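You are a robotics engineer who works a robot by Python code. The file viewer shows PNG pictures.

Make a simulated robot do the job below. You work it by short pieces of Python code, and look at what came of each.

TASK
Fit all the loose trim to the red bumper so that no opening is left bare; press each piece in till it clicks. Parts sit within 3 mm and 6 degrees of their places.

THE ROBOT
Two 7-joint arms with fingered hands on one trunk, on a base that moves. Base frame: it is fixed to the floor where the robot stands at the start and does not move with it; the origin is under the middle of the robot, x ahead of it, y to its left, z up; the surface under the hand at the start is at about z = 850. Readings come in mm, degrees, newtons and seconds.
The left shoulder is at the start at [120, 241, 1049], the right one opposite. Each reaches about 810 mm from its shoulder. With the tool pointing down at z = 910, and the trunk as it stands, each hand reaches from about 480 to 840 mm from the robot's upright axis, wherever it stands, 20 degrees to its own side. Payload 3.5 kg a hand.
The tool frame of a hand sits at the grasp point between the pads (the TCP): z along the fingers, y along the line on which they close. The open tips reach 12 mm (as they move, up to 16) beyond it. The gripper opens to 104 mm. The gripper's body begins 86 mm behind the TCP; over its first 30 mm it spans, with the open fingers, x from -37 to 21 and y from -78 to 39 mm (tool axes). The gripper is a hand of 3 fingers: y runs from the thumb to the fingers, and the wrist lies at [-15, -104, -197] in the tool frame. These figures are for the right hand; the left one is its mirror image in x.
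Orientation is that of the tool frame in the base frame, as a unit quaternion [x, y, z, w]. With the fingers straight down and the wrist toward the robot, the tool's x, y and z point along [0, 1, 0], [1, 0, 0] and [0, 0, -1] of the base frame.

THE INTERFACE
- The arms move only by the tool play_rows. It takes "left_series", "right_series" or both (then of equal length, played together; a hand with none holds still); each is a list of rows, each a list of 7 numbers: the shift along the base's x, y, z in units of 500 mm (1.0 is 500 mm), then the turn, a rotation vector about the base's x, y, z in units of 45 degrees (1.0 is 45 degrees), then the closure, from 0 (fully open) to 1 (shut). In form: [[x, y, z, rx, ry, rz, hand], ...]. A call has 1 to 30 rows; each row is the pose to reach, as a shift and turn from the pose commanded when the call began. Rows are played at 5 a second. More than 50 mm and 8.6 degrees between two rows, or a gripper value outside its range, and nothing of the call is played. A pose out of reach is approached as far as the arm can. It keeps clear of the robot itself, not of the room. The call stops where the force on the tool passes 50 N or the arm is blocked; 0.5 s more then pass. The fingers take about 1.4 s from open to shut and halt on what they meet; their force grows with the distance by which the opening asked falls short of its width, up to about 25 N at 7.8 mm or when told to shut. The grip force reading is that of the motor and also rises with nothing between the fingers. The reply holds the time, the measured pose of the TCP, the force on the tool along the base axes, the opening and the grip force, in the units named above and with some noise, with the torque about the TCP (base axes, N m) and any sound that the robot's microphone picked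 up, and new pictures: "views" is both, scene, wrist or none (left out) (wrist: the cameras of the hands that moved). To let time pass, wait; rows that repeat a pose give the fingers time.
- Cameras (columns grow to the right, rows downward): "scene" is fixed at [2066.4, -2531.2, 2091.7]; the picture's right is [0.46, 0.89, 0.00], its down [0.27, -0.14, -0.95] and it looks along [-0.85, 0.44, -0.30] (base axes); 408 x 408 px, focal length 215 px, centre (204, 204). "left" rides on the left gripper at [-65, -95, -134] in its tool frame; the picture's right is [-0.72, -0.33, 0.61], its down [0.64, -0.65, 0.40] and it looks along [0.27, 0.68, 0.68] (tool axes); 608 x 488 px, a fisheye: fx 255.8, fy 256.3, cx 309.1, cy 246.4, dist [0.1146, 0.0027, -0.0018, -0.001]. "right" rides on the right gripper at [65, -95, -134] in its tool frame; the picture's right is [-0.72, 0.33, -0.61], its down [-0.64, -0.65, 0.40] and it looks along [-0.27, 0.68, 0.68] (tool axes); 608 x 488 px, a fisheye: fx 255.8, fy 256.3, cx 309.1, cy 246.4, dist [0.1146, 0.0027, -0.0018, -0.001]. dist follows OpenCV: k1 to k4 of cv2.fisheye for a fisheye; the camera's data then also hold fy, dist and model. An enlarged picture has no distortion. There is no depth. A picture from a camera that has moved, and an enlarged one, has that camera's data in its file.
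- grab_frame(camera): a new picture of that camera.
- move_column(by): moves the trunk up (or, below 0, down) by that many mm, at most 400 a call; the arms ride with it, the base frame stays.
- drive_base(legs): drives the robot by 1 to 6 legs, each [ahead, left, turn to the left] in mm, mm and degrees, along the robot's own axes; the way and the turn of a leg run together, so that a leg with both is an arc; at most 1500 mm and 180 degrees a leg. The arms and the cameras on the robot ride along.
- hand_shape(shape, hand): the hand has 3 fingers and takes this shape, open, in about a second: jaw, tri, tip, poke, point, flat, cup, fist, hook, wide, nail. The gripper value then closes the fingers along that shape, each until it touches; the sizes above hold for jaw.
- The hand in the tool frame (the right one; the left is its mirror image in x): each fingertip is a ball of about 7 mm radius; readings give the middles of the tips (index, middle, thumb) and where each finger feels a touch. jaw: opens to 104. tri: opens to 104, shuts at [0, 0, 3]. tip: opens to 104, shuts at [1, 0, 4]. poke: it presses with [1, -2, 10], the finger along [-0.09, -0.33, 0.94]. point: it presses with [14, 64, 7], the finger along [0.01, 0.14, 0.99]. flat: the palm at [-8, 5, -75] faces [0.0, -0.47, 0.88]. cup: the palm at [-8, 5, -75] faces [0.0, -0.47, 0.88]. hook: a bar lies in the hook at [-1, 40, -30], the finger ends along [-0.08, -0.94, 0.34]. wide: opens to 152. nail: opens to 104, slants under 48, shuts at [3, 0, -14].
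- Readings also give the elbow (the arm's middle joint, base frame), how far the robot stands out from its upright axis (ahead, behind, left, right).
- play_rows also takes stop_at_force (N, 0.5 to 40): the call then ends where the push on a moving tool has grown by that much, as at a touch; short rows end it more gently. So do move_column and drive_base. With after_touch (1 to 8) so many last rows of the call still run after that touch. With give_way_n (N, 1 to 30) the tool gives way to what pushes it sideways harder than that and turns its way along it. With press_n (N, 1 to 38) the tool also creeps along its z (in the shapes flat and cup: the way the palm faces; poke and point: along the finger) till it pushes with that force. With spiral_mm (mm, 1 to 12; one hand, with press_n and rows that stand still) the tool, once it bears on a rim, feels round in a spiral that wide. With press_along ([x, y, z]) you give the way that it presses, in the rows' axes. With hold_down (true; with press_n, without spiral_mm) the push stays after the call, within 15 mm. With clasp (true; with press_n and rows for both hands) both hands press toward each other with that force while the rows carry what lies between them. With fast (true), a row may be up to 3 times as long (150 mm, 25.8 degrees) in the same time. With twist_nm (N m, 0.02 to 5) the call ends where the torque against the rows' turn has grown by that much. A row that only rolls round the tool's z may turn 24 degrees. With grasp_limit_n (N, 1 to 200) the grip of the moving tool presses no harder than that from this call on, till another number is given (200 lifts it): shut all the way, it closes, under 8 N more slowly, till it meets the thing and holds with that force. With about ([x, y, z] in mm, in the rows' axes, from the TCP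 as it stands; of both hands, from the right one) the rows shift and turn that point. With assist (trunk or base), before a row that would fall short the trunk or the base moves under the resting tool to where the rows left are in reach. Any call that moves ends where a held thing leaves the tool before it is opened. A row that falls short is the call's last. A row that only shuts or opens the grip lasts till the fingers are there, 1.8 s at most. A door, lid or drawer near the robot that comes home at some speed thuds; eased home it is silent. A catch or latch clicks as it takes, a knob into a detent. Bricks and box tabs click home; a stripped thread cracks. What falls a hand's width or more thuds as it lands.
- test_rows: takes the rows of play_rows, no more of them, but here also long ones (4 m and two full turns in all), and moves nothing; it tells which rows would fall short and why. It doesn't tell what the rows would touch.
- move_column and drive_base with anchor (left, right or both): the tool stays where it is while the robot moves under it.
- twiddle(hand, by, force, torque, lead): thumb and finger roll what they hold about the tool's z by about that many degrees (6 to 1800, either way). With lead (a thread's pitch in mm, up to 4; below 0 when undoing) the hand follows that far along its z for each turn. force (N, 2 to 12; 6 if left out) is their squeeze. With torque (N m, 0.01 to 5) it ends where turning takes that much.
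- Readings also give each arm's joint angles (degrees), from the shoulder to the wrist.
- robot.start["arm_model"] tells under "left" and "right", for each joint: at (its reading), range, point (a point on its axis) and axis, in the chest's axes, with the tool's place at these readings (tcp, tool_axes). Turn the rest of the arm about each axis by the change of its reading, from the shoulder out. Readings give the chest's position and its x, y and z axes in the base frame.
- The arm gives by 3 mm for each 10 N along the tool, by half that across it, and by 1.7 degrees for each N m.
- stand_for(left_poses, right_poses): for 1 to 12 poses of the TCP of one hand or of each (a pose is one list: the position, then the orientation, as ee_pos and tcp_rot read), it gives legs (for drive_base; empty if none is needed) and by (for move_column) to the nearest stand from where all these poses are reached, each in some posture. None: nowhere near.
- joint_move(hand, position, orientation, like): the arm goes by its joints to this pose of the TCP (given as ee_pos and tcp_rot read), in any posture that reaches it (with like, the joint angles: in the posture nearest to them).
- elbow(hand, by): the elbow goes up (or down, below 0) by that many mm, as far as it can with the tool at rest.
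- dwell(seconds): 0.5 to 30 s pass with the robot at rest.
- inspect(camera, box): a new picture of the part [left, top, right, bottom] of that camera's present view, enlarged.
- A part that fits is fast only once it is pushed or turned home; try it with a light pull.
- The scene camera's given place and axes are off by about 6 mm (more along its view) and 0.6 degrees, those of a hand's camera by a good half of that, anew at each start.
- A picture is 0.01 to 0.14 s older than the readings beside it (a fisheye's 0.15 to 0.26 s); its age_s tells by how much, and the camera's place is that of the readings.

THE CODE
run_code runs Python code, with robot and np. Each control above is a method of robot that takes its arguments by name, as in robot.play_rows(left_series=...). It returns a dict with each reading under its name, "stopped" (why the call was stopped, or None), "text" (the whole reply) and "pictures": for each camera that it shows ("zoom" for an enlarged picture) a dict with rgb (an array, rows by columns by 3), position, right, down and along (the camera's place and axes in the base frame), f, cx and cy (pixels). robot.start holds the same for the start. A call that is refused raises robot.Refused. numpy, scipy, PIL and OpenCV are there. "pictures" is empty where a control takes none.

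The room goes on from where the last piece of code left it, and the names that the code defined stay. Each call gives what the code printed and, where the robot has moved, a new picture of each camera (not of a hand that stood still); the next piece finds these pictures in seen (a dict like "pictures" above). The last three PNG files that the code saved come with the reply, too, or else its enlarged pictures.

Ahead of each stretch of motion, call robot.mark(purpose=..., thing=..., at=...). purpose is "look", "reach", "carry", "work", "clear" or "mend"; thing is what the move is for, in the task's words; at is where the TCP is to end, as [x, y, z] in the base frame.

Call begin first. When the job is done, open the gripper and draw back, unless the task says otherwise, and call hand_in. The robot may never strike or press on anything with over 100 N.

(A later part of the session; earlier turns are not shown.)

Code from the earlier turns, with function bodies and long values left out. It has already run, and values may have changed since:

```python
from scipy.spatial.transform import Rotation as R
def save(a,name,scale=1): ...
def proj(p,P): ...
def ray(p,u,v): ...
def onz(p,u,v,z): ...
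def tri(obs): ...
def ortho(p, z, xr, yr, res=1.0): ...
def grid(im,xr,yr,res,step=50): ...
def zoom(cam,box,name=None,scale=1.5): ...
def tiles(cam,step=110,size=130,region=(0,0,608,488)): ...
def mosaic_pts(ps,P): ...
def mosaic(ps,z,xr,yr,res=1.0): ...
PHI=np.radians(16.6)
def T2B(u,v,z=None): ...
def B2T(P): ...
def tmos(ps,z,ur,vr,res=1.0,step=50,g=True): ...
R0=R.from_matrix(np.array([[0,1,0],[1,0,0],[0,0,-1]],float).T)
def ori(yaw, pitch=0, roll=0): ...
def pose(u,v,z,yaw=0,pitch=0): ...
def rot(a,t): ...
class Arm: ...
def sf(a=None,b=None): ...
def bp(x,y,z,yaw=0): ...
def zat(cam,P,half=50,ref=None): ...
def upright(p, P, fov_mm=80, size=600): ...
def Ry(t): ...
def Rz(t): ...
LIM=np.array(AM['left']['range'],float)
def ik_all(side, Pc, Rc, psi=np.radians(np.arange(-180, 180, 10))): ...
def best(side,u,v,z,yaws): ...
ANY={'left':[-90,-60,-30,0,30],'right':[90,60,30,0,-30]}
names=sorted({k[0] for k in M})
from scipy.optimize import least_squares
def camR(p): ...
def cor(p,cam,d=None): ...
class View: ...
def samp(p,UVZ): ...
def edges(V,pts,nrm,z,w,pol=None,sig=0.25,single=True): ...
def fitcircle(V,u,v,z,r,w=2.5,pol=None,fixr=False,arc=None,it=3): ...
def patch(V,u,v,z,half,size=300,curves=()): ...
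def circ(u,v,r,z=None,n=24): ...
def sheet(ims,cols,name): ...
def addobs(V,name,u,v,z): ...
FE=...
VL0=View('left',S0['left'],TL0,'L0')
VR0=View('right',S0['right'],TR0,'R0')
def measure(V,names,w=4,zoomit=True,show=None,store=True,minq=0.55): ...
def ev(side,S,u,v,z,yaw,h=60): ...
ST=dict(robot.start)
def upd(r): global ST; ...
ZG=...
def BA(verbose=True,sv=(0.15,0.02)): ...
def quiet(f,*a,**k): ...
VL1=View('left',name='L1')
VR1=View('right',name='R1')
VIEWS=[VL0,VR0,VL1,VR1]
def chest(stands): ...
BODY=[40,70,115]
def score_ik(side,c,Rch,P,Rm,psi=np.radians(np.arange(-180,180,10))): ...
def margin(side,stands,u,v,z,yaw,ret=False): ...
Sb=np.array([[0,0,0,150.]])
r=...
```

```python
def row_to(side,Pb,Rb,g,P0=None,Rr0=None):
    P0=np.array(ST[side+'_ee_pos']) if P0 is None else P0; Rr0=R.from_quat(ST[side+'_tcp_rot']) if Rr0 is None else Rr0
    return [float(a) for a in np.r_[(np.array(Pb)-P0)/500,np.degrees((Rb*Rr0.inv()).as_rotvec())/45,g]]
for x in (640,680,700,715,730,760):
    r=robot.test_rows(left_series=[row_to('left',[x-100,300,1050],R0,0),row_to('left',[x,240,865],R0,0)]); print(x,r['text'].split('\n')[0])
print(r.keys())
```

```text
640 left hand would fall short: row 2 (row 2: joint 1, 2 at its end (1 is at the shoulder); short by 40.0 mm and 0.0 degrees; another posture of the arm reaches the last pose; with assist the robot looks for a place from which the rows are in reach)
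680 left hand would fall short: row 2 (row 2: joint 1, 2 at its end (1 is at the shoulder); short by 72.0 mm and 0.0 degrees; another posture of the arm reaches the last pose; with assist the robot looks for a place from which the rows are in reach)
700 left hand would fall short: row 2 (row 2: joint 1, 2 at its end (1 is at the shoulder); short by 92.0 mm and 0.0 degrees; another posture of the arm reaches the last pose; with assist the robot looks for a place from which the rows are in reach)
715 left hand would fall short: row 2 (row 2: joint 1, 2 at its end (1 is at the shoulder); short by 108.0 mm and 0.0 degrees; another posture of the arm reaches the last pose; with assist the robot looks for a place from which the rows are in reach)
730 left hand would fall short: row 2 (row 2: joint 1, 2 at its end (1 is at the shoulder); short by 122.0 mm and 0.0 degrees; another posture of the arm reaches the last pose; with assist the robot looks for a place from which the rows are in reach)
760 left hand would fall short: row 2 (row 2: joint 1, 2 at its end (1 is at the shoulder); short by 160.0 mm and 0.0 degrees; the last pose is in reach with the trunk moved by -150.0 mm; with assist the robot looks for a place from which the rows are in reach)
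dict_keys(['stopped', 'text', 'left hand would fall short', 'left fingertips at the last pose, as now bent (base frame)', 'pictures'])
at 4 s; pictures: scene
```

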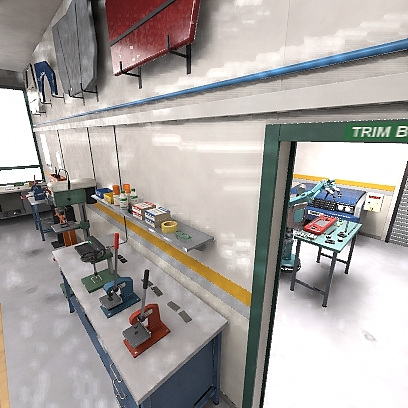

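```python
BODY[2]=125
G=np.array([[ub,vb,h,c] for ub in (-90,-60,-30,0,30,60) for vb in range(-150,551,50) for h in (-45,-30,-16.6,0,15,30,45) for c in (0,50,100,150,200,250) if ub<=10+c*0.34],float); print(len(G))
MC={}
def best(side,u,v,z,yaws,h=50):
    o=[]
    for y in yaws:
        k=(side,u,v,z,y)
        if k not in MC: MC[k]=np.minimum(margin(side,G,u,v,z,y),margin(side,G,u,v,z+h,y))
        o.append(MC[k])
    return np.max(o,0)
PK={};PL={}
for s in ('left','right'):
    f=lambda *a: best(s,*a)
    def add(n,a,b): PK[n,s]=a;PL[n,s]=b
    add('slatA',f(546,103,860,[-2]),f(429,196,925,[0]))
    add('slatB',f(720,292,860,[0]),f(331,196,925,[0]))
    add('slatC',f(718,570,860,[0]),f(355,196,925,[0]))
    add('slatD',f(398,635,860,[-90,90]),f(380,196,925,[0]))
    add('slatE',f(398,730,860,[-90,90]),f(405,196,925,[0]))
    add('strip',f(635,475,860,[9.5]),f(283,196,925,[0]))
    add('ambL',f(548,538,860,[5]),f(436,484,925,[180]))
    add('ambR',f(547,408,860,[0]),f(436,-90,925,[0]))
    add('cap',f(644,178,860,[-28,62,-118]),f(383,381,925,[0,-90,90]))
    add('bezL',f(673,77,860,[-112]),f(357,470,925,[0]))
    add('bezR',f(625,-230,860,[103]),f(357,-77,925,[0]))
    add('lampL',f(566,-109,870,ANY[s]),f(357,470,925,ANY[s]))
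    add('lampR',f(699,-105,870,ANY[s]),f(357,-77,925,ANY[s]))
    add('senL',f(325,-290,875,ANY[s]),np.minimum(f(436,406,925,ANY[s]),f(327,364,925,ANY[s])))
    add('senR',f(279,-290,875,ANY[s]),np.minimum(f(436,-13,925,ANY[s]),f(327,29,925,ANY[s])))
    add('clipL',f(420,-262,895,ANY[s]),np.minimum(f(283,398,935,ANY[s]),f(283,264,935,ANY[s])))
    add('clipR',f(420,-308,895,ANY[s]),np.minimum(f(283,129,935,ANY[s]),f(283,-5,935,ANY[s])))
M={k:np.minimum(PK[k],PL[k]) for k in PK}
for k in M:
    i=M[k].argmax()
    if M[k][i]>0: print(k,round(M[k][i],1),G[i],(M[k]>6).sum())
A=np.array([np.maximum(M[n,'left'],M[n,'right']) for n in names])
def show_stand(st):
    i=np.argmin(np.abs(G-st).sum(1)); print(G[i],' '.join('%s:%s%d/%d'%(n,s[0],PK[n,s][i],PL[n,s][i]) for n in names for s in ('left','right') if M[n,s][i]>-4))
show_stand([0,0,-16.6,150])
cnt=(A>5).sum(0)
for i in np.argsort(-cnt)[:8]: show_stand(G[i])
```

```text
3255
('slatA', 'left') 35.0 [ -90. -150.   15.   50.] 913
('slatB', 'left') 25.6 [-60. 500. -45.  50.] 205
('slatC', 'left') 27.2 [-90. 400. -30. 100.] 385
('slatD', 'left') 33.3 [-90.  300.  -16.6 250. ] 947
('slatE', 'left') 35.1 [-60. 200.   0. 250.] 944
('strip', 'left') 25.3 [-90. 500. -45. 250.] 293
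('ambL', 'left') 36.8 [ 60.  50. -45. 150.] 1406
('ambR', 'left') 35.1 [-90.    0.  -16.6 200. ] 726
('cap', 'left') 37.5 [ -90. -150.  -45.   50.] 1152
('bezL', 'left') 24.7 [  60. -100.  -30.  150.] 136
('lampL', 'left') 43.9 [ -30. -150.  -30.  200.] 842
('lampR', 'left') 25.1 [-30. 200. -45.  50.] 237
('senL', 'left') 34.2 [ -90.  -150.   -16.6  250. ] 613
('senR', 'left') 29.7 [ -90.  -150.   -16.6  250. ] 272
('clipL', 'left') 32.3 [ -90.  -150.   -16.6  200. ] 413
('clipR', 'left') 19.4 [ -90. -150.    0.  150.] 44
('slatA', 'right') 36.9 [-90.  350.  -16.6  50. ] 1361
('slatB', 'right') 14.4 [  0. -50.  45.   0.] 22
('slatC', 'right') 13.9 [-90. 550.  45.   0.] 16
('slatD', 'right') 22.8 [-90. 550.  15. 250.] 111
('slatE', 'right') 21.1 [-90. 550.  15. 200.] 96
('strip', 'right') 8.3 [-90. 550.  45.  50.] 3
('ambL', 'right') 36.5 [ 30. 300.  45. 250.] 568
('ambR', 'right') 45.8 [ 60. 500.   0. 250.] 803
('cap', 'right') 47.7 [ 30.  50.  45. 250.] 1160
('bezL', 'right') 25.3 [-60. 150.  45.  50.] 187
('bezR', 'right') 14.8 [ -60. -150.   15.    0.] 16
('lampL', 'right') 49.2 [-60. 250.  30. 250.] 957
('lampR', 'right') 31.7 [-30. 300.  15. 100.] 775
('senL', 'right') 41.4 [-90. 300.  15. 250.] 902
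('senR', 'right') 50.6 [-60.  250.  -16.6 250. ] 1757
('clipL', 'right') 34.5 [-90. 300.   0. 250.] 700
('clipR', 'right') 38.8 [-90.  200.  -16.6 150. ] 967
[  0.    0.  -16.6 150. ] ambL:l44/24 ambR:l35/26 cap:l43/33 clipL:l26/-1 clipR:r45/12 lampL:l43/28 lampR:l8/15 senL:l20/22 senR:l17/-1 senR:r24/30
[-30.  400.  -16.6   0. ] ambL:l13/13 ambR:r10/29 cap:l19/9 cap:r22/34 clipL:r30/13 clipR:r29/17 lampL:r29/20 senL:r37/28 senR:r35/26 slatA:l2/20 slatA:r31/19 slatB:l16/11 slatC:l28/14 slatD:l13/16 slatE:l26/17 strip:l30/6
[-30.  400.  -16.6  50. ] ambL:l17/17 ambR:r9/36 cap:l10/11 cap:r13/34 clipL:r34/14 clipR:r31/19 lampL:r32/20 senL:r42/28 senR:r43/31 slatA:l-1/19 slatA:r34/21 slatB:l6/11 slatC:l35/13 slatD:l16/15 slatE:l29/18 strip:l33/6
[ 30.  400.  -16.6 150. ] ambL:l15/27 ambR:r13/39 cap:l8/13 cap:r19/37 clipL:r48/8 clipR:r30/14 lampL:r37/23 senL:r47/23 senR:r49/36 slatA:r39/15 slatB:l6/6 slatC:l45/8 slatD:l13/11 slatE:l25/13 strip:l36/0
[-60.  350.  -16.6   0. ] ambL:l19/11 cap:l23/12 cap:r0/23 clipL:r27/21 clipR:r26/21 lampL:r32/10 senL:r36/17 senR:r36/29 slatA:l14/25 slatA:r32/28 slatB:l14/20 slatC:l25/23 slatD:l26/22 slatE:l25/26 strip:l29/8
[-30. 250.   0.   0.] ambL:l28/9 ambR:r6/9 cap:l22/18 cap:r31/30 clipL:r34/7 clipR:r35/-2 lampL:r30/13 lampR:r28/25 senL:r26/24 senR:r24/9 slatA:l9/26 slatA:r29/14 slatB:l9/5 slatC:l23/11 slatD:l27/17 slatE:l21/24
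[  0.  400.  -16.6  50. ] ambL:l10/19 ambR:r12/33 cap:l24/8 cap:r27/36 clipL:r31/8 clipR:r30/13 lampL:r35/21 senL:r43/22 senR:r41/31 slatA:l2/17 slatA:r35/14 slatB:l22/8 slatC:l34/11 slatD:l10/13 slatE:l23/15 strip:l32/0
[-60.  350.  -16.6  50. ] ambL:l23/13 cap:l14/14 clipL:r36/23 clipR:r36/23 lampL:r30/10 senL:r39/17 senR:r43/33 slatA:l12/27 slatA:r36/30 slatB:l5/20 slatC:l34/23 slatD:l28/25 slatE:l31/26 strip:l33/7
[-60.  400.  -16.6   0. ] ambL:l20/11 ambR:r6/29 cap:l5/15 cap:r4/31 clipL:r26/20 clipR:r24/24 lampL:r28/20 senL:r36/26 senR:r37/29 slatA:l-1/20 slatA:r32/26 slatB:l0/14 slatC:l29/16 slatD:l20/17 slatE:l26/20 strip:l30/10
at 4 s; pictures: none, as the robot has not moved
```

```python
G1=np.array([[ub,vb,h,150] for ub in (0,15,30,45,60) for vb in range(-100,101,25) for h in (-45,-38,-30,-23,-16.6)],float)
def b1(G_,s,u,v,z,yaws,h=50): return np.max([np.minimum(margin(s,G_,u,v,z,y),margin(s,G_,u,v,z+h,y)) for y in yaws],0)
L1=[('bezLp',(673,77,860,[-112])),('bezL',(357,470,925,[0])),('bezRp',(625,-230,860,[-77])),('bezR',(357,-77,925,[180])),('lamp1',(699,-105,870,[-60,-30,0])),('lamp2',(566,-109,870,[-60,-30,0])),('lampL',(357,470,925,[-90,-60])),('lampR',(357,-77,925,[-90,-60,-120])),
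 ('ambLp',(548,538,860,[5])),('ambL',(436,484,925,[180])),('ambRp',(547,408,860,[0])),('ambR',(436,-90,925,[0])),('capp',(644,178,860,[-28,-118])),('cap',(383,381,925,[0,-90]))]
A1=np.array([b1(G1,'left',*a) for n,a in L1]); s=A1.min(0)
print([n for n,a in L1])
for i in np.argsort(-s)[:12]: print(G1[i],A1[:,i].round())
i=np.argmin(np.abs(G1-[0,0,-16.6,150]).sum(1)); print(G1[i],A1[:,i].round())
i=np.argmin(np.abs(G1-[0,0,-38,150]).sum(1)); print(G1[i],A1[:,i].round())
r=robot.inspect(camera='scene',box=[282,200,332,250]); save(r['pictures']['zoom']['rgb'],'a.png',2)
r=robot.inspect(camera='scene',box=[275,230,335,290]); save(r['pictures']['zoom']['rgb'],'b.png',2)
```

```text
['bezLp', 'bezL', 'bezRp', 'bezR', 'lamp1', 'lamp2', 'lampL', 'lampR', 'ambLp', 'ambL', 'ambRp', 'ambR', 'capp', 'cap']
[ 60.  -25.  -16.6 150. ] [14. 16. 18. 36. 42. 39. 20. 13. 37. 31. 28. 14. 35. 21.]
[ 45.   0. -23. 150.] [18. 13. 19. 37. 42. 38. 13. 13. 35. 32. 25. 15. 32. 14.]
[ 15.  25. -30. 150.] [14. 13. 14. 35. 43. 40. 14. 15. 33. 32. 26. 17. 34. 14.]
[  0.  50. -38. 150.] [18. 13. 18. 37. 46. 38. 15. 13. 35. 31. 25. 16. 32. 16.]
[ 30.  25. -30. 150.] [22. 12. 21. 36. 44. 37. 16. 12. 32. 32. 23. 15. 32. 16.]
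[ 15.   0. -30. 150.] [14. 18. 22. 34. 45. 37. 13. 11. 35. 31. 30. 12. 35. 14.]
[ 15.  50. -38. 150.] [27. 12. 25. 35. 46. 35. 18. 11. 35. 31. 22. 14. 36. 18.]
[  0.  75. -45. 150.] [28. 12. 26. 34. 45. 35. 16. 11. 37. 30. 22. 14. 35. 18.]
[ 60.   0. -23. 150.] [27. 13. 26. 34. 42. 35. 15. 10. 34. 32. 23. 14. 36. 16.]
[ 45.  25. -30. 150.] [31. 12. 27. 34. 44. 34. 17. 10. 32. 32. 21. 14. 37. 17.]
[  0.  25. -38. 150.] [19. 18. 27. 32. 46. 35. 13. 10. 35. 30. 29. 11. 33. 15.]
[ 30. -25. -23. 150.] [10. 20. 20. 35. 43. 38. 17. 12. 37. 30. 32. 12. 37. 17.]
[  0.    0.  -16.6 150. ] [-22.  15. -18.  30.   9.  43.  28.  28.  45.  25.  36.  26.  44.  33.]
[  0.   0. -38. 150.] [18. 21. 35. 28. 45. 32. 11.  7. 38. 29. 31.  6. 34. 14.]
at 4 s; pictures: a.png, b.png
```

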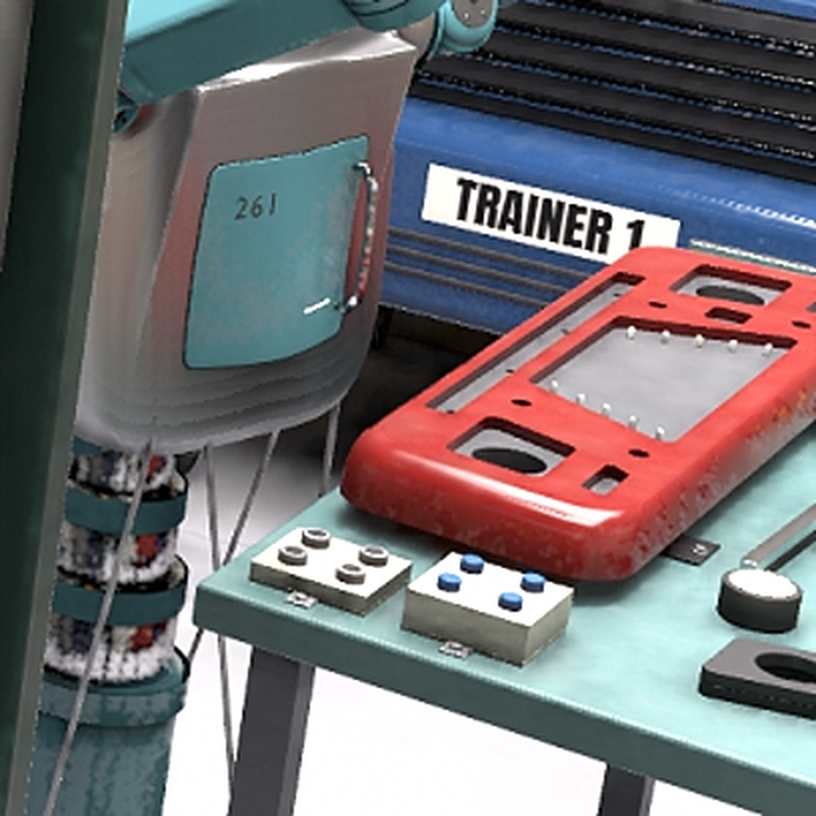

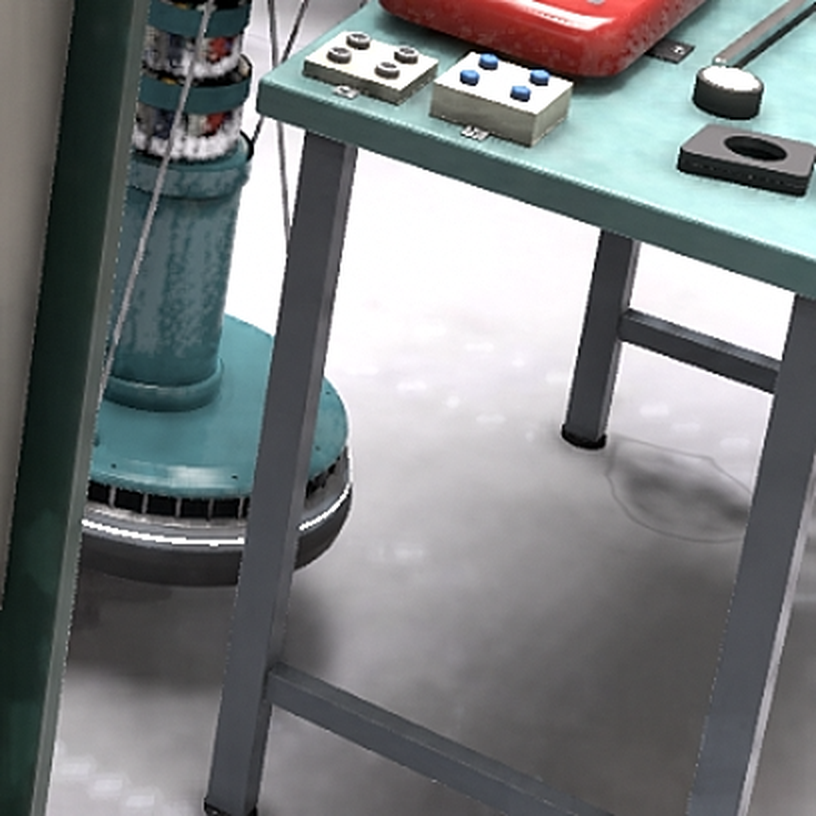

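```python
def rot2(t): t=np.radians(t); return np.array([[np.cos(t),-np.sin(t)],[np.sin(t),np.cos(t)]])
def lines(vs):
    vs=np.asarray(vs,float); c=vs.mean(0); out=[]
    for i in range(len(vs)):
        a,b=vs[i],vs[(i+1)%len(vs)]; t=(b-a)/np.linalg.norm(b-a); n=np.array([t[1],-t[0]])
        if n@(a-c)<0:n=-n
        out.append((n,n@a))
    return out
def verts(L): return np.array([np.linalg.solve([L[i-1][0],L[i][0]],[L[i-1][1],L[i][1]]) for i in range(len(L))])
def inset(vs,d): return verts([(n,o-d) for n,o in lines(vs)])
def outline(vs,r,step=1.5,corners=True,maxn=40):
    iv=inset(vs,r); L=lines(vs); P=[];N=[];I=[]
    for i in range(len(vs)):
        a,b=iv[i],iv[(i+1)%len(vs)]; n=L[i][0]; k=int(np.clip(np.linalg.norm(b-a)/step,5,maxn))
        for t in np.linspace(0,1,k): P.append(a+(b-a)*t+n*r);N.append(n);I.append(i)
        if corners:
            n2=L[(i+1)%len(vs)][0]
            for t in (.25,.5,.75): m=n*(1-t)+n2*t; m/=np.linalg.norm(m); P.append(b+m*r);N.append(m);I.append(-1)
    return np.array(P),np.array(N),np.array(I)
def fitquad(V,vs,r,z,w=3):
    vs=np.array(vs,float)
    for k,ww in enumerate((w,1.2,0.7)):
        P,N,I=outline(vs,r+1,corners=False); E,m=edges(V,P,N,z,ww,single=False); L=lines(vs); L2=[]
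        for i,(n,o) in enumerate(L):
            e=E[I==i]; c=e.mean(0); s=least_squares(lambda x:(e-c)@(rot2(x[0])@n)-x[1],[0,0.],loss='cauchy',f_scale=0.3 if k==0 else 0.1)
            n2=rot2(s.x[0])@n; L2.append((n2,n2@c+s.x[1]))
        vs=verts(L2)
    return vs
ZT=FE['sFL'][2]
def sc0(pts):  # from the first raw left map at z 922 into the present calibration
    out=[]
    for u,v in pts:
        d=camR(VL0.full).T@(T2B(u,v,922)-VL0.full['position']); f=VL0.c(VL0.full); d=camR(f)@d; out.append(B2T(f['position']+d*(ZT-f['position'][2])/d[2])[:2])
    return np.array(out)
def px0(L): return sc0([(520-0.55*r,620-0.55*c) for c,r in L])
PQ={'cap':(px0([(405,220),(476,220),(476,280),(405,280)]),7),'ambL':(px0([(197,134),(303,133),(327,171),(203,171)]),4),'ambR':(px0([(1239,130),(1344,130),(1338,167),(1216,167)]),4),
 'bezL':(px0([(190,223),(349,222),(393,364),(205,366)]),8),'bezR':(px0([(1192,219),(1352,218),(1340,358),(1152,360)]),8),
 'grille':(px0([(465,131),(1079,128),(975,372),(572,376)]),9)}
VL1.zoom((283,-20,915),50); VL1.zoom((283,420,915),50); VL1.zoom((357,-77,917),70);VL1.zoom((436,-90,917),50)
PQ['strip']=(np.array([[295.5,437],[295.5,-42],[270,-42],[270,437]]),5)
ims=[]
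for n,(vs,r) in PQ.items():
    V=VL1 if n in('strip','bezR') else VL0
    q=fitquad(V,vs,r,ZT); PQ[n]=(q,r); print(n,q.ravel(),'sides',np.linalg.norm(q-np.roll(q,-1,0),axis=1),'normals',[round(np.degrees(np.arctan2(a[1],a[0])),2) for a,o in lines(q)])
    c=q.mean(0); ims.append(patch(V,c[0],c[1],ZT,np.abs(q-c).max()+8,400,[outline(q,r,3)[0]]))
sheet(ims,4,'a.png')
```

```text
cap [397.85 401.67 397.98 362.38 364.6  362.31 364.59 401.61] sides [39.29 33.38 39.3  33.26] normals [np.float64(0.19), np.float64(-89.88), np.float64(-179.99), np.float64(90.11)]
ambL [446.02 517.78 446.24 458.5  424.94 443.51 424.97 511.46] sides [59.27 26.05 67.95 21.98] normals [np.float64(0.21), np.float64(-54.85), np.float64(179.97), np.float64(106.71)]
ambR [ 446.68  -65.27  446.78 -124.48  425.73 -118.21  425.45  -50.33] sides [59.21 21.96 67.88 25.96] normals [np.float64(0.09), np.float64(-106.59), np.float64(-179.76), np.float64(54.87)]
bezL [396.64 521.67 396.85 432.   317.2  407.34 317.33 513.08] sides [ 89.67  83.38 105.73  79.78] normals [np.float64(0.13), np.float64(-72.8), np.float64(179.93), np.float64(96.18)]
bezR [ 397.33  -38.97  397.39 -128.38  317.89 -120.27  317.77  -14.42] sides [ 89.41  79.91 105.85  83.26] normals [np.float64(0.04), np.float64(-95.83), np.float64(-179.93), np.float64(72.85)]
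grille [447.79 370.07 448.26  23.22 310.92  83.68 310.75 309.38] sides [346.85 150.06 225.7  149.88] normals [np.float64(0.08), np.float64(-113.76), np.float64(-179.96), np.float64(113.89)]
strip [295.13 433.69 295.55 -37.22 270.23 -37.18 269.91 433.71] sides [470.92  25.32 470.9   25.22] normals [np.float64(0.05), np.float64(-90.09), np.float64(-179.96), np.float64(89.95)]
at 4 s; pictures: a.png
```

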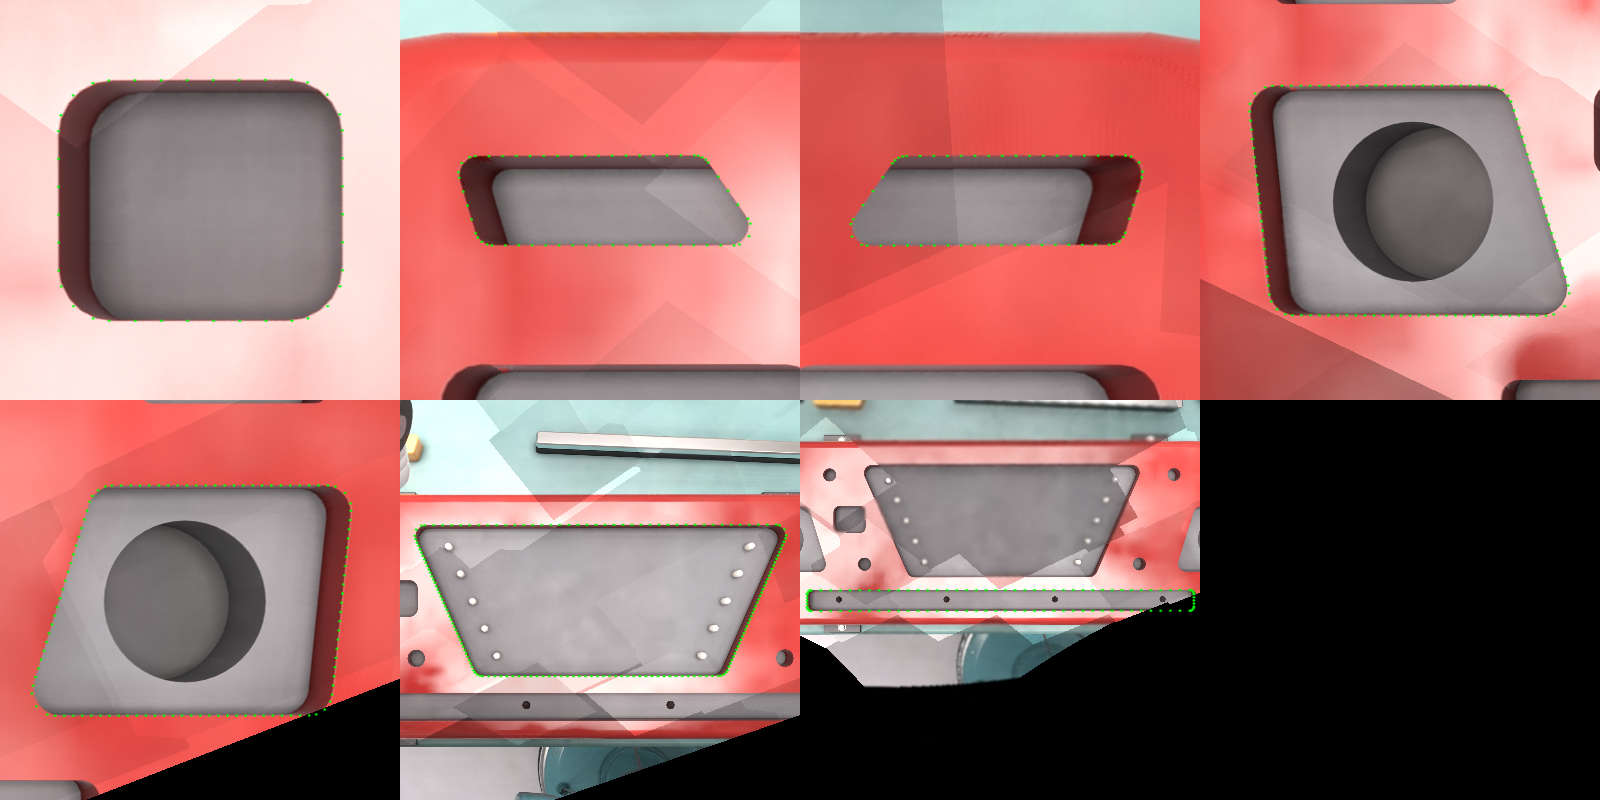

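```python
def rect(a,b): return np.array([[a/2,b/2],[a/2,-b/2],[-a/2,-b/2],[-a/2,b/2]],float)
class Part:
    def __init__(s,name,vs,r,h,pose,f=1.0,fb=0.0,dia=None):
        s.name=name; s.vs=None if vs is None else np.array(vs,float); s.r=r; s.h=h; s.f=f; s.fb=fb; s.dia=dia
        s.x=np.array(pose,float)  # u,v,z(bottom),tilt about u,tilt about v,yaw
    def out(s):
        if s.vs is None:
            a=np.radians(np.arange(0,360,5)); N=np.c_[np.cos(a),np.sin(a)]; return N*s.dia/2,N
        return outline(s.vs,s.r,1.2,maxn=70)[:2]
def PR(x): return R.from_rotvec(np.radians([x[3],x[4],0])).as_matrix()@Rz(np.radians(x[5]))
def sil(pt,x,cp,P,N,h=None,grow=0,growl=0):
    h=pt.h if h is None else h; Rm=PR(x); c=Rm.T@(cp-x[:3]); P=P+N*grow+np.c_[0*P[:,0],np.sign(P[:,1])*growl]
    s=((c[:2]-P)*N).sum(1); near=s>0; z0=np.where(near,pt.fb,h-pt.f); f=np.where(near,pt.fb,pt.f); dz=c[2]-z0; L=np.hypot(s,dz)
    X=np.c_[P+N*(f*(dz/L-1))[:,None],z0-f*s/L]
    return X@Rm.T+x[:3],near
def fitpart(pt,Vs,free=(0,1,5),ws=(4,2,1,0.6),size=(),mask=None,pri=None,verbose=True,pol=None):
    x=pt.x.copy(); ex={'h':pt.h,'grow':0.,'growl':0.}; P,N=pt.out(); x00=pt.x.copy()
    for k,w in enumerate(ws):
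        ob=[]
        for V in Vs:
            cp=V.pos(); X,near=sil(pt,x,cp,P,N,**ex); n=N@PR(x)[:2,:2].T
            E,m=edges(V,X[:,:2],n,X[:,2],w,pol=pol,single=False); E=np.c_[E,X[:,2]]; ok=m>5
            if mask is not None: ok&=mask(V,X,P,N,near)
            mm=np.cross(E-cp,np.c_[-n[:,1],n[:,0],0*n[:,0]]); mm/=np.linalg.norm(mm,axis=1)[:,None]; mm*=np.sign((mm[:,:2]*n).sum(1))[:,None]
            ob.append((cp,mm,ok))
        def un(y):
            x2=x.copy(); x2[list(free)]=y[:len(free)]; e2=dict(ex); e2.update(dict(zip(size,y[len(free):]))); return x2,e2
        def f(y):
            x2,e2=un(y); o=[(mm*(sil(pt,x2,cp,P,N,**e2)[0]-cp)).sum(1)[ok] for cp,mm,ok in ob]
            if pri: o.append(np.concatenate([np.full(100,(x2[i]-x00[i])/sg*0.04) for i,sg in pri.items()]))
            return np.concatenate(o)
        s=least_squares(f,np.r_[x[list(free)],[ex[a] for a in size]],loss='cauchy',f_scale=max(0.12,w*0.2)); x,ex=un(s.x)
    pt.x=x; pt.h=ex['h']; nf=len(s.fun)-(100*len(pri) if pri else 0)
    if pt.vs is None: pt.dia+=2*ex['grow']
    else: pt.vs=inset(pt.vs,-ex['grow']); pt.vs[:,1]+=np.sign(pt.vs[:,1])*ex['growl']
    if verbose: print(pt.name,x,'h %.2f'%pt.h,'grow %.2f %.2f'%(ex['grow'],ex['growl']),'inl %d/%d'%((np.abs(s.fun[:nf])<0.2).sum(),len(P)*len(Vs)),'med %.2f'%np.median(np.abs(s.fun[:nf])))
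    return x
def showpart(pt,V,half=None,size=400,extra=(),at=None):
    P,N=pt.out(); X,_=sil(pt,pt.x,V.pos(),P,N); half=half or np.abs(P).max()*1.15+18; c=pt.x[:2] if at is None else at
    return patch(V,c[0],c[1],pt.x[2]+pt.h/2,half,size,[X[::2]]+list(extra))
def cen(q): return q-q.mean(0)
MIR=np.array([1,-1.])
aL=(cen(PQ['ambL'][0])+(cen(PQ['ambR'][0])*MIR)[[1,0,3,2]])/2; bL=(cen(PQ['bezL'][0])+(cen(PQ['bezR'][0])*MIR)[[1,0,3,2]])/2
for q in (aL,bL): q[:2,0]=q[:2,0].mean(); q[2:,0]=q[2:,0].mean()
SHP={'cap':rect(33.3,39.3),'ambL':aL,'ambR':(aL*MIR)[[1,0,3,2]],'bezL':bL,'bezR':(bL*MIR)[[1,0,3,2]],'strip':rect(25.27,474.2)}
ZB=845.
PT={'cap':Part('cap',inset(SHP['cap'],.7),7,21,[645,176,ZB,0,0,-27],1.5),
 'ambL':Part('ambL',inset(SHP['ambL'],.7),3.8,21,[549,541,ZB,0,0,186],1.5),'ambR':Part('ambR',inset(SHP['ambR'],.7),3.8,21,[547,406,ZB,0,0,0],1.5),
 'bezL':Part('bezL',inset(SHP['bezL'],.7),8,22,[672,80,ZB,0,0,-112.5],1.5,0.8),'bezR':Part('bezR',inset(SHP['bezR'],.7),8,22,[623,-227,ZB,0,0,103.5],1.5,0.8),
 'lamp1':Part('lamp1',None,0,31,[699.3,-105,ZB,0,0,0],1.2,0.8,55.5),'lamp2':Part('lamp2',None,0,31,[566.6,-109.3,ZB,0,0,0],1.2,0.8,55.5)}
VL1.zoom((548,470,860),110);VL1.zoom((644,177,860),40);VR1.zoom((644,177,860),40)
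for V in (VL1,VR1): V.zoom((672,80,860),75); V.zoom((623,-227,860),75)
ims=[]
for n,pt in PT.items():
    Vs={'ambL':[VL0,VL1],'ambR':[VL1]}.get(n,[VL0,VR0,VL1,VR1])
    fitpart(pt,Vs,free=(0,1,5) if pt.vs is not None else (0,1),ws=(6,4,2),verbose=False)
    if n[:3]=='amb': fitpart(pt,Vs,size=('h','grow'),ws=(2,1,.6))
    else: fitpart(pt,Vs,free=(0,1,2,5) if pt.vs is not None else (0,1,2),size=('h','grow'),ws=(2,1,.6))
    ims.append(showpart(pt,Vs[0]))
sheet(ims,4,'a.png')
```

```text
cap [644.73 175.78 845.03   0.     0.   -28.03] h 20.93 grow -0.02 0.00 inl 283/312 med 0.05
ambL [550.36 538.7  845.     0.     0.   187.07] h 22.17 grow 0.03 0.00 inl 185/244 med 0.03
ambR [546.9  408.87 845.     0.     0.    -1.3 ] h 21.16 grow 0.18 0.00 inl 90/122 med 0.08
bezL [ 670.89   78.16  845.09    0.      0.   -112.61] h 22.25 grow 0.26 0.00 inl 953/996 med 0.05
bezR [ 623.46 -230.38  845.05    0.      0.    105.34] h 22.52 grow 0.20 0.00 inl 942/996 med 0.05
lamp1 [ 699.44 -105.14  845.14    0.      0.      0.  ] h 30.60 grow 0.36 0.00 inl 236/288 med 0.07
lamp2 [ 566.79 -109.44  845.01    0.      0.      0.  ] h 30.56 grow 0.32 0.00 inl 260/288 med 0.09
at 4 s; pictures: a.png
```

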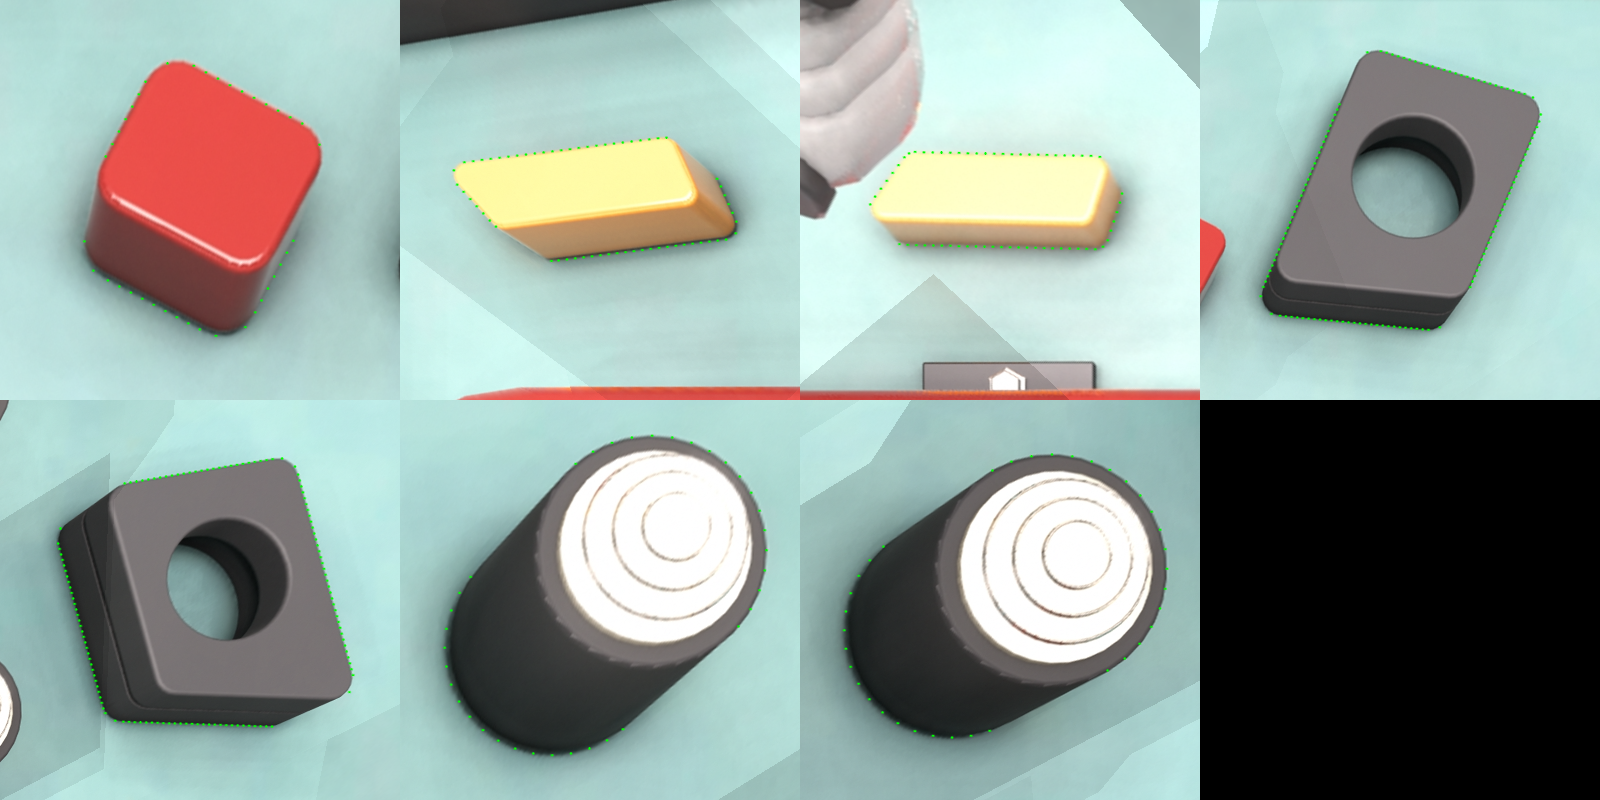

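```python
from scipy.spatial.transform import Slerp
RTB=R.from_euler('z',PHI)
def tcp(side):
    P=B2T(np.array(ST[side+'_ee_pos'])); Rm=(RTB.inv()*R.from_quat(ST[side+'_tcp_rot'])); return P,Rm
def yawof(Rm): m=(Rm*R0.inv()).as_matrix(); return np.degrees(np.arctan2(m[1,0]-m[0,1],m[0,0]+m[1,1]))
def tiltof(Rm): z=Rm.as_matrix()[:,2]; return np.degrees(np.array([z[1],-z[0]]))
def RY(yaw): return R.from_euler('z',yaw,degrees=True)*R0
def rep(side,r=None):
    P,Rm=tcp(side); F=RTB.inv().apply(ST[side+'_contact_force'])
    print('t',ST['clock'],side,'tcp',P,'yaw %.2f'%yawof(Rm),'tilt',tiltof(Rm),'F',F,'M',RTB.inv().apply(ST[side+'_moment']),'w',ST[side+'_grip_width'],'gf',ST[side+'_gripper_force'],'q',np.round(ST[side+'_joint angles']))
    if r is not None:
        skip=('clock','left_','right_','trunk travel','robot x','stands out','chest ')
        keep=[l for l in r['text'].split('\n') if not l.startswith(skip) or (l.startswith(side) and ('touch' in l or 'mean' in l))]
        if keep: print('   ',' | '.join(keep))
def chest_now():
    c=B2T(np.array(ST['chest position'])); Rc=Rz(-PHI)@R.from_matrix(np.array(ST['chest axes']).T).as_matrix(); return c[None],Rc[None]
def postures(side,P,yaw,n=5,prim=True):
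    c,Rc=chest_now(); m,q=score_ik(side,c,Rc,np.array(P,float),RY(yaw).as_matrix(),np.radians(np.arange(-180,180,n))); m=m[0];q=q[0]
    if prim: m=m[:len(m)//2];q=q[:len(q)//2]
    return m,q
def gval(w): return float(np.clip(1-w/104,0,1))
GRIP={'left':0.,'right':0.}
def path(side,wps,vmax=42,wmax=7.5,acc=14,blend=35,end=1,g_at=None):
    # wps: list of (u,v,z,yaw) in table axes, yaw continuous; returns absolute poses per row
    P0,R_0=tcp(side); y0=yawof(R_0); W=np.array([list(P0)+[y0]]+[list(w) for w in wps],float)
    W[0,3]+=360*np.round((W[1,3]-W[0,3])/360) if abs(W[1,3]-W[0,3])>200 else 0
    sc=np.array([1,1,1,vmax/wmax]); Wn=W*sc; pts=[Wn[0]]
    for i in range(1,len(Wn)-1):
        a,b,c=Wn[i-1],Wn[i],Wn[i+1]; la=np.linalg.norm(b-a); lc=np.linalg.norm(c-b); d1=min(blend,la*.5); d2=min(blend*1.5,lc*.5)
        p,q=b+(a-b)*d1/max(la,1e-6),b+(c-b)*d2/max(lc,1e-6)
        for t in np.linspace(0,1,12): pts.append((1-t)**2*p+2*t*(1-t)*b+t*t*q)
    pts.append(Wn[-1]); pts=np.array(pts); d=np.diff(pts,axis=0); ds=np.maximum(np.linalg.norm(d[:,:3],axis=1),np.abs(d[:,3]))+1e-9; s=np.r_[0,np.cumsum(ds)]
    n=1
    while True:
        k=np.arange(n); v=np.minimum(vmax,acc*np.minimum(k+0.7,n-k-0.4))
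        if v.sum()>=s[-1]: break
        n+=1
    ss=np.cumsum(v)*s[-1]/v.sum(); out=np.stack([np.interp(ss,s,pts[:,j]) for j in range(4)],-1)/sc
    return np.vstack([out]+[out[-1:]]*end),W[0]
def mkrows(side,poses,start,g,level=True,tilt=None):
    P0,R_0=tcp(side); rows=[]; n=len(poses); g=np.broadcast_to(g,(n,)); t0=tiltof(R_0)
    for i,p in enumerate(poses):
        dy=p[3]-start[3]; rv=np.array([0,0,dy])
        if level or tilt is not None:
            k=min(1,(i+1)/max(1,n-3)); E=RY(start[3])*R_0.inv()
            Rt=R.from_rotvec(np.radians(np.r_[tilt,0])*k) if tilt is not None else R.identity()
            Rn=Rt*R.from_euler('z',dy,degrees=True)*R.from_rotvec(E.as_rotvec()*k); rv=np.degrees(Rn.as_rotvec())
            if abs(dy)>170 and rv[2]*dy<0: rv=rv*(1-360/np.linalg.norm(rv))
        rows.append([float(a) for a in np.r_[RTB.apply(p[:3]-P0)/500,RTB.apply(rv)/45,g[i]]])
    return rows
def play(side,rows,**kw):
    r=upd(robot.play_rows(**{side+'_series':rows},**kw)); GRIP[side]=rows[-1][6]; rep(side,r); return r
def test(side,rows):
    r=robot.test_rows(**{side+'_series':rows}); t=r[side+' hand would fall short']; return t
def plan(side,wps,w=None,gfrom=0.0,gto=0.7,level=True,tilt=None,**kw):
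    poses,st=path(side,wps,**kw); n=len(poses); g0=GRIP[side]; g1=g0 if w is None else gval(w)
    g=g0+(g1-g0)*np.clip(((np.arange(n)+1)/n-gfrom)/(gto-gfrom),0,1)
    return mkrows(side,poses,st,g,level,tilt)
def mark(purpose,thing,P): robot.mark(purpose=purpose,thing=thing,at=[round(float(a),1) for a in T2B(*P[:3])])
for P,y in [((645,176,1000),-28),((645,176,865),-28),((381,382,930),0)]:
    m,q=postures('left',P,y,10); print(P)
    for a,b in zip(m,q):
        if a>5: print('  ',round(a),b.round())
print(robot.test_rows(left_series=[[0,0,-0.02,0,0,0,0]]))
```

```text
(645, 176, 1000)
   5 [ 134.   -8.  142.   97.  -82.  -46. -101.]
   10 [ 129.  -13.  134.   97.  -77.  -53. -100.]
   5 [123. -18. 125.  97. -72. -61. -97.]
   9 [  66.  -14.   48.   97.  -21. -106.  -57.]
   7 [  61.   -9.   40.   97.  -13. -108.  -49.]
   6 [  57.   -3.   32.   97.   -4. -109.  -41.]
   6 [ 47.  31.  -1.  97.  38. -98.  -4.]
   11 [ 48.  38.  -9.  97.  45. -92.   2.]
   17 [ 50.  45. -17.  97.  51. -87.   7.]
   25 [ 54.  52. -27.  97.  57. -80.  12.]
   34 [ 61.  58. -39.  97.  63. -74.  16.]
   44 [ 71.  63. -56.  97.  68. -67.  19.]
   47 [ 87.  66. -76.  97.  73. -59.  22.]
   47 [104.  66. -99.  97.  78. -52.  24.]
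   26 [ 120.   63. -121.   97.   83.  -44.   26.]
   9 [ 132.   59. -138.   97.   89.  -37.   27.]
(645, 176, 865)
   7 [ 112.   -8.  140.   90.  -59.  -49. -115.]
   10 [ 107.  -13.  132.   90.  -55.  -55. -110.]
   6 [ 101.  -17.  123.   90.  -51.  -61. -104.]
   7 [ 37.  45. -23.  90.  48. -65.   6.]
   14 [ 42.  51. -34.  90.  52. -60.  11.]
   23 [ 50.  56. -48.  90.  56. -54.  16.]
   32 [ 60.  60. -64.  90.  60. -47.  21.]
   41 [ 74.  62. -84.  90.  63. -41.  26.]
   43 [  88.   62. -104.   90.   66.  -34.   31.]
   25 [ 101.   59. -122.   90.   68.  -28.   37.]
   10 [ 111.   55. -137.   90.   68.  -21.   44.]
(381, 382, 930)
{'stopped': None, 'text': 'every row is in reach\nleft fingertips at the last pose, as now bent (base frame): [[410.0, 403.0, 1298.0], [411.0, 420.0, 1297.0], [293.0, 409.0, 1299.0]]', 'every row is in reach': '', 'left fingertips at the last pose, as now bent (base frame)': [[410.0, 403.0, 1298.0], [411.0, 420.0, 1297.0], [293.0, 409.0, 1299.0]], 'pictures': {}}
at 4 s; pictures: scene
```

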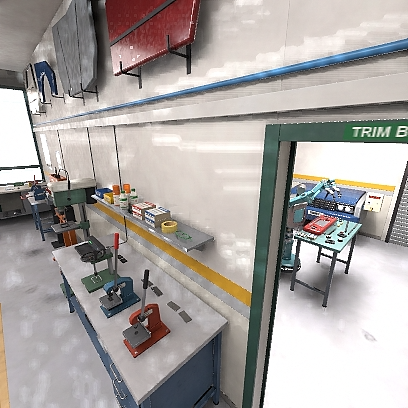

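```python
def test(side,rows):
    r=robot.test_rows(**{side+'_series':rows}); return r['text'].split('\n')[0]
def jmove(side,P,yaw,like):
    r=upd(robot.joint_move(hand=side,position=[float(a) for a in T2B(*P)],orientation=[float(a) for a in (RTB*RY(yaw)).as_quat()],like=[float(a) for a in like])); rep(side,r); return r
def settle(side,t=0.6):
    r=upd(robot.dwell(seconds=t)); rep(side,r); return r
def newview(side,name,add=True):
    V=View(side,name=name); V.tcp=tcp(side); V.q=ST[side+'_joint angles']
    if add: VIEWS.append(V)
    return V
def visible(V,names,maxd=520,edge=25):
    out=[]
    for n in names:
        P=T2B(*FE[n][:3]); c=proj(V.full,P)
        if edge<c[0]<608-edge and edge<c[1]<488-edge and np.hypot(c[0]-309,c[1]-246)<315 and np.linalg.norm(P-V.full['position'])<maxd: out.append(n)
    return out
m,q=postures('left',(547,409,985),-1.3); i=m.argmax(); print(m[i],q[i])
for a,b in list(zip(m,q))[::2]:
    if a>10: print(round(a),b.round())
```

```text
33.058115072084775 [-24.84  67.97  45.49 110.33  63.65 -71.48  19.81]
21 [ 141.   15.  126.  110.  -76.  -45. -118.]
26 [ 134.   11.  121.  110.  -72.  -53. -115.]
30 [ 127.    7.  116.  110.  -69.  -61. -112.]
27 [ 120.    4.  111.  110.  -65.  -69. -108.]
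24 [ 112.    1.  105.  110.  -61.  -76. -104.]
23 [ 105.   -0.   99.  110.  -57.  -83. -100.]
22 [ 97.  -1.  93. 110. -51. -90. -95.]
18 [ 89.  -1.  87. 110. -46. -97. -89.]
13 [  81.   -0.   81.  110.  -39. -102.  -83.]
13 [ -2.  56.  38. 110.  55. -86.  11.]
23 [-12.  62.  40. 110.  59. -79.  16.]
33 [-25.  68.  45. 110.  64. -71.  20.]
23 [-43.  73.  57. 110.  68. -64.  24.]
13 [ 154.   26.  134.  110.  -82.  -28. -124.]
17 [ 147.   20.  130.  110.  -79.  -36. -121.]
at 4 s; pictures: none, as the robot has not moved
```

```python
mark('reach','amber reflector',(547,409,985))
jmove('left',(547,409,985),-1.3,q[i]); settle('left',0.8)
V=newview('left','L2'); print(V.pos(),visible(V,FE))
```

```text
t 6.6 left tcp [547.02 409.28 984.7 ] yaw -1.39 tilt [ 0. -0.] F [ 0.41 -1.06 -0.5 ] M [0. 0. 0.] w 103.7 gf 0.0 q [-22.  67.  44. 110.  63. -73.  19.]
t 7.4 left tcp [546.57 409.52 984.5 ] yaw -1.39 tilt [ 0. -0.] F [-0.2   0.37  0.8 ] M [-0.02  0.02  0.01] w 103.7 gf 0.0 q [-22.  66.  44. 110.  63. -73.  18.]
    left_mean force: [0.39, 0.0, -0.05]
[ 448.75  350.88 1119.93] ['sFL', 'hB1', 'st3']
at 7 s; pictures: scene, left
```

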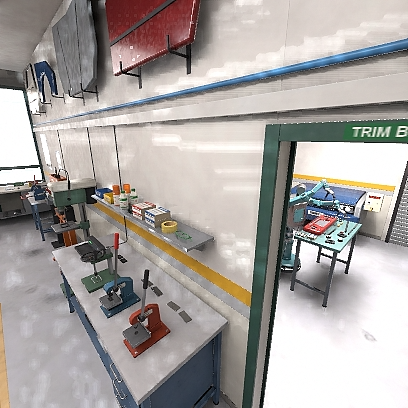

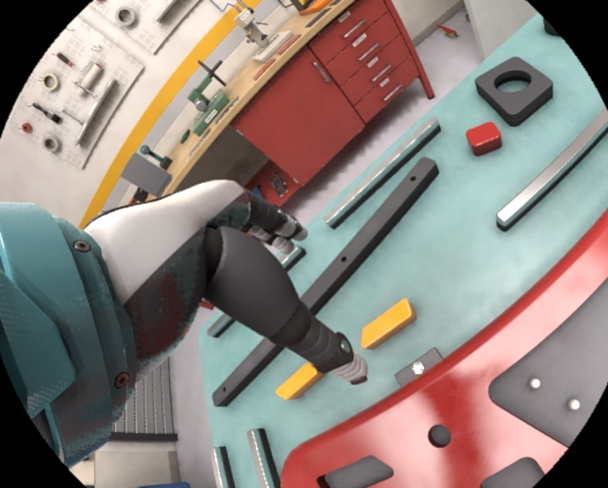

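```python
s3=np.array(FE['st3'][:2]); dirs=np.array([-np.sin(np.radians(9.5)),np.cos(np.radians(9.5))])
for k in range(3): FE['st%d'%k]=list(s3+dirs*134.4*(3-k))+[865.4,3.85]
for k in 'c0 c1 c2 c3 st3'.split(): FE[k][3]=3.85
for k in ZG['top']: FE[k][3]=7.95
for k in ZG['lfl']: FE[k][3]=28.5
for k in ZG['sen']: FE[k][3]=7.0
ZG['st']=['st0','st1','st2','st3']
measure(VL0,['st0','st1'],zoomit=False); measure(VL1,['st1','st2'],zoomit=False)
measure(V,['sFL','hB1','st0','st2','st3','st1'],show='a.png')
BA(sv=(0.5,0.05))
V.zoom((547,409,855),45); VL2=V
```

```text
L0 st0 [601.75 673.64   3.87   0.03   1.  ] d [ 0.56 -0.05]
L0 st1 [623.71 541.47   3.86   0.01   1.  ] d [0.34 0.33]
L1 st1 [623.6  541.3    3.79   0.02   1.  ] d [0.24 0.16]
L1 st2 [648.09 408.45   2.98   0.39   0.38] d [ 2.54 -0.13]
L2 sFL [435.16 407.06   8.07   0.01   1.  ] d [-0.47  0.81]
L2 hB1 [674.94  73.97  25.3    0.08   0.79] d [ 2.12 -3.4 ]
L2 st0 [603.17 676.74   3.93   0.03   1.  ] d [1.98 3.05]
L2 st2 [647.65 408.73   3.94   0.     1.  ] d [2.1  0.16]
L2 st3 [669.85 275.05   3.95   0.     1.  ] d [ 2.12 -0.97]
L2 st1 [623.87 540.84   1.08   0.15   0.58] d [ 0.5  -0.29]
cal {'left': array([-0.62,  3.65, -2.13,  0.27,  0.11, -0.01]), 'right': array([ 1.68,  0.06,  3.09,  0.01, -0.18, -0.2 ])} 
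sd [1.55 1.68 1.61 0.11 0.11 0.12 1.77 1.64 1.77 0.14 0.12 0.12]
L0 [-0.87  0.15 -0.69  0.02 -0.   -0.01] rms 0.06 []
R0 [ 0.74 -0.2  -0.03  0.05  0.   -0.04] rms 0.05 []
L1 [ 0.21 -0.11  0.18  0.02  0.01  0.02] rms 0.06 []
R1 [-0.62  0.2   0.17 -0.05 -0.01  0.03] rms 0.07 []
L2 [ 0.51  0.12  0.33 -0.03  0.   -0.  ] rms 0.03 []
c0 [282.92 396.85 908.25   3.85] [1.61 1.66 1.94]
c1 [283.13 263.61 908.25   3.85] [1.6  1.59 1.94]
c2 [283.38 129.43 908.25   3.85] [1.67 1.61 1.94]
c3 [283.62  -3.84 908.24   3.85] [1.8  1.69 1.94]
hB1 [671.17  78.36 870.46  24.5 ] [1.87 1.84 1.97]
hB2 [ 624.19 -226.93  870.46   24.5 ] [2.22 2.09 1.97]
lL [356.94 469.13 908.4   28.5 ] [1.65 1.7  1.94]
lR [357.89 -75.8  908.4   28.5 ] [1.88 1.75 1.94]
lens1 [ 697.65 -102.98  879.84   23.  ] [2.11 2.01 1.98]
lens2 [ 565.66 -107.19  879.83   23.  ] [1.99 1.87 1.98]
sFL [435.18 405.25 920.22   7.95] [1.63 1.63 1.9 ]
sFR [435.82 -11.67 920.23   7.95] [1.79 1.7  1.9 ]
sNL [327.04 362.86 920.22   7.95] [1.59 1.62 1.9 ]
sNR [327.61  30.29 920.22   7.95] [1.75 1.65 1.9 ]
se0 [ 326.02 -261.42  874.78    7.  ] [2.2  2.11 2.77]
se1 [ 326.58 -307.5   874.78    7.  ] [2.29 2.24 2.77]
se2 [ 279.97 -261.34  874.78    7.  ] [2.24 2.12 2.77]
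se3 [ 280.5  -307.14  874.78    7.  ] [2.32 2.24 2.77]
st0 [600.23 671.1  869.11   3.85] [2.03 1.99 1.99]
st1 [622.05 539.64 869.11   3.85] [1.87 1.81 1.99]
st2 [644.16 407.25 869.11   3.85] [1.79 1.76 1.99]
st3 [666.   275.84 869.11   3.85] [1.77 1.78 1.99]
at 7 s; pictures: a.png
```

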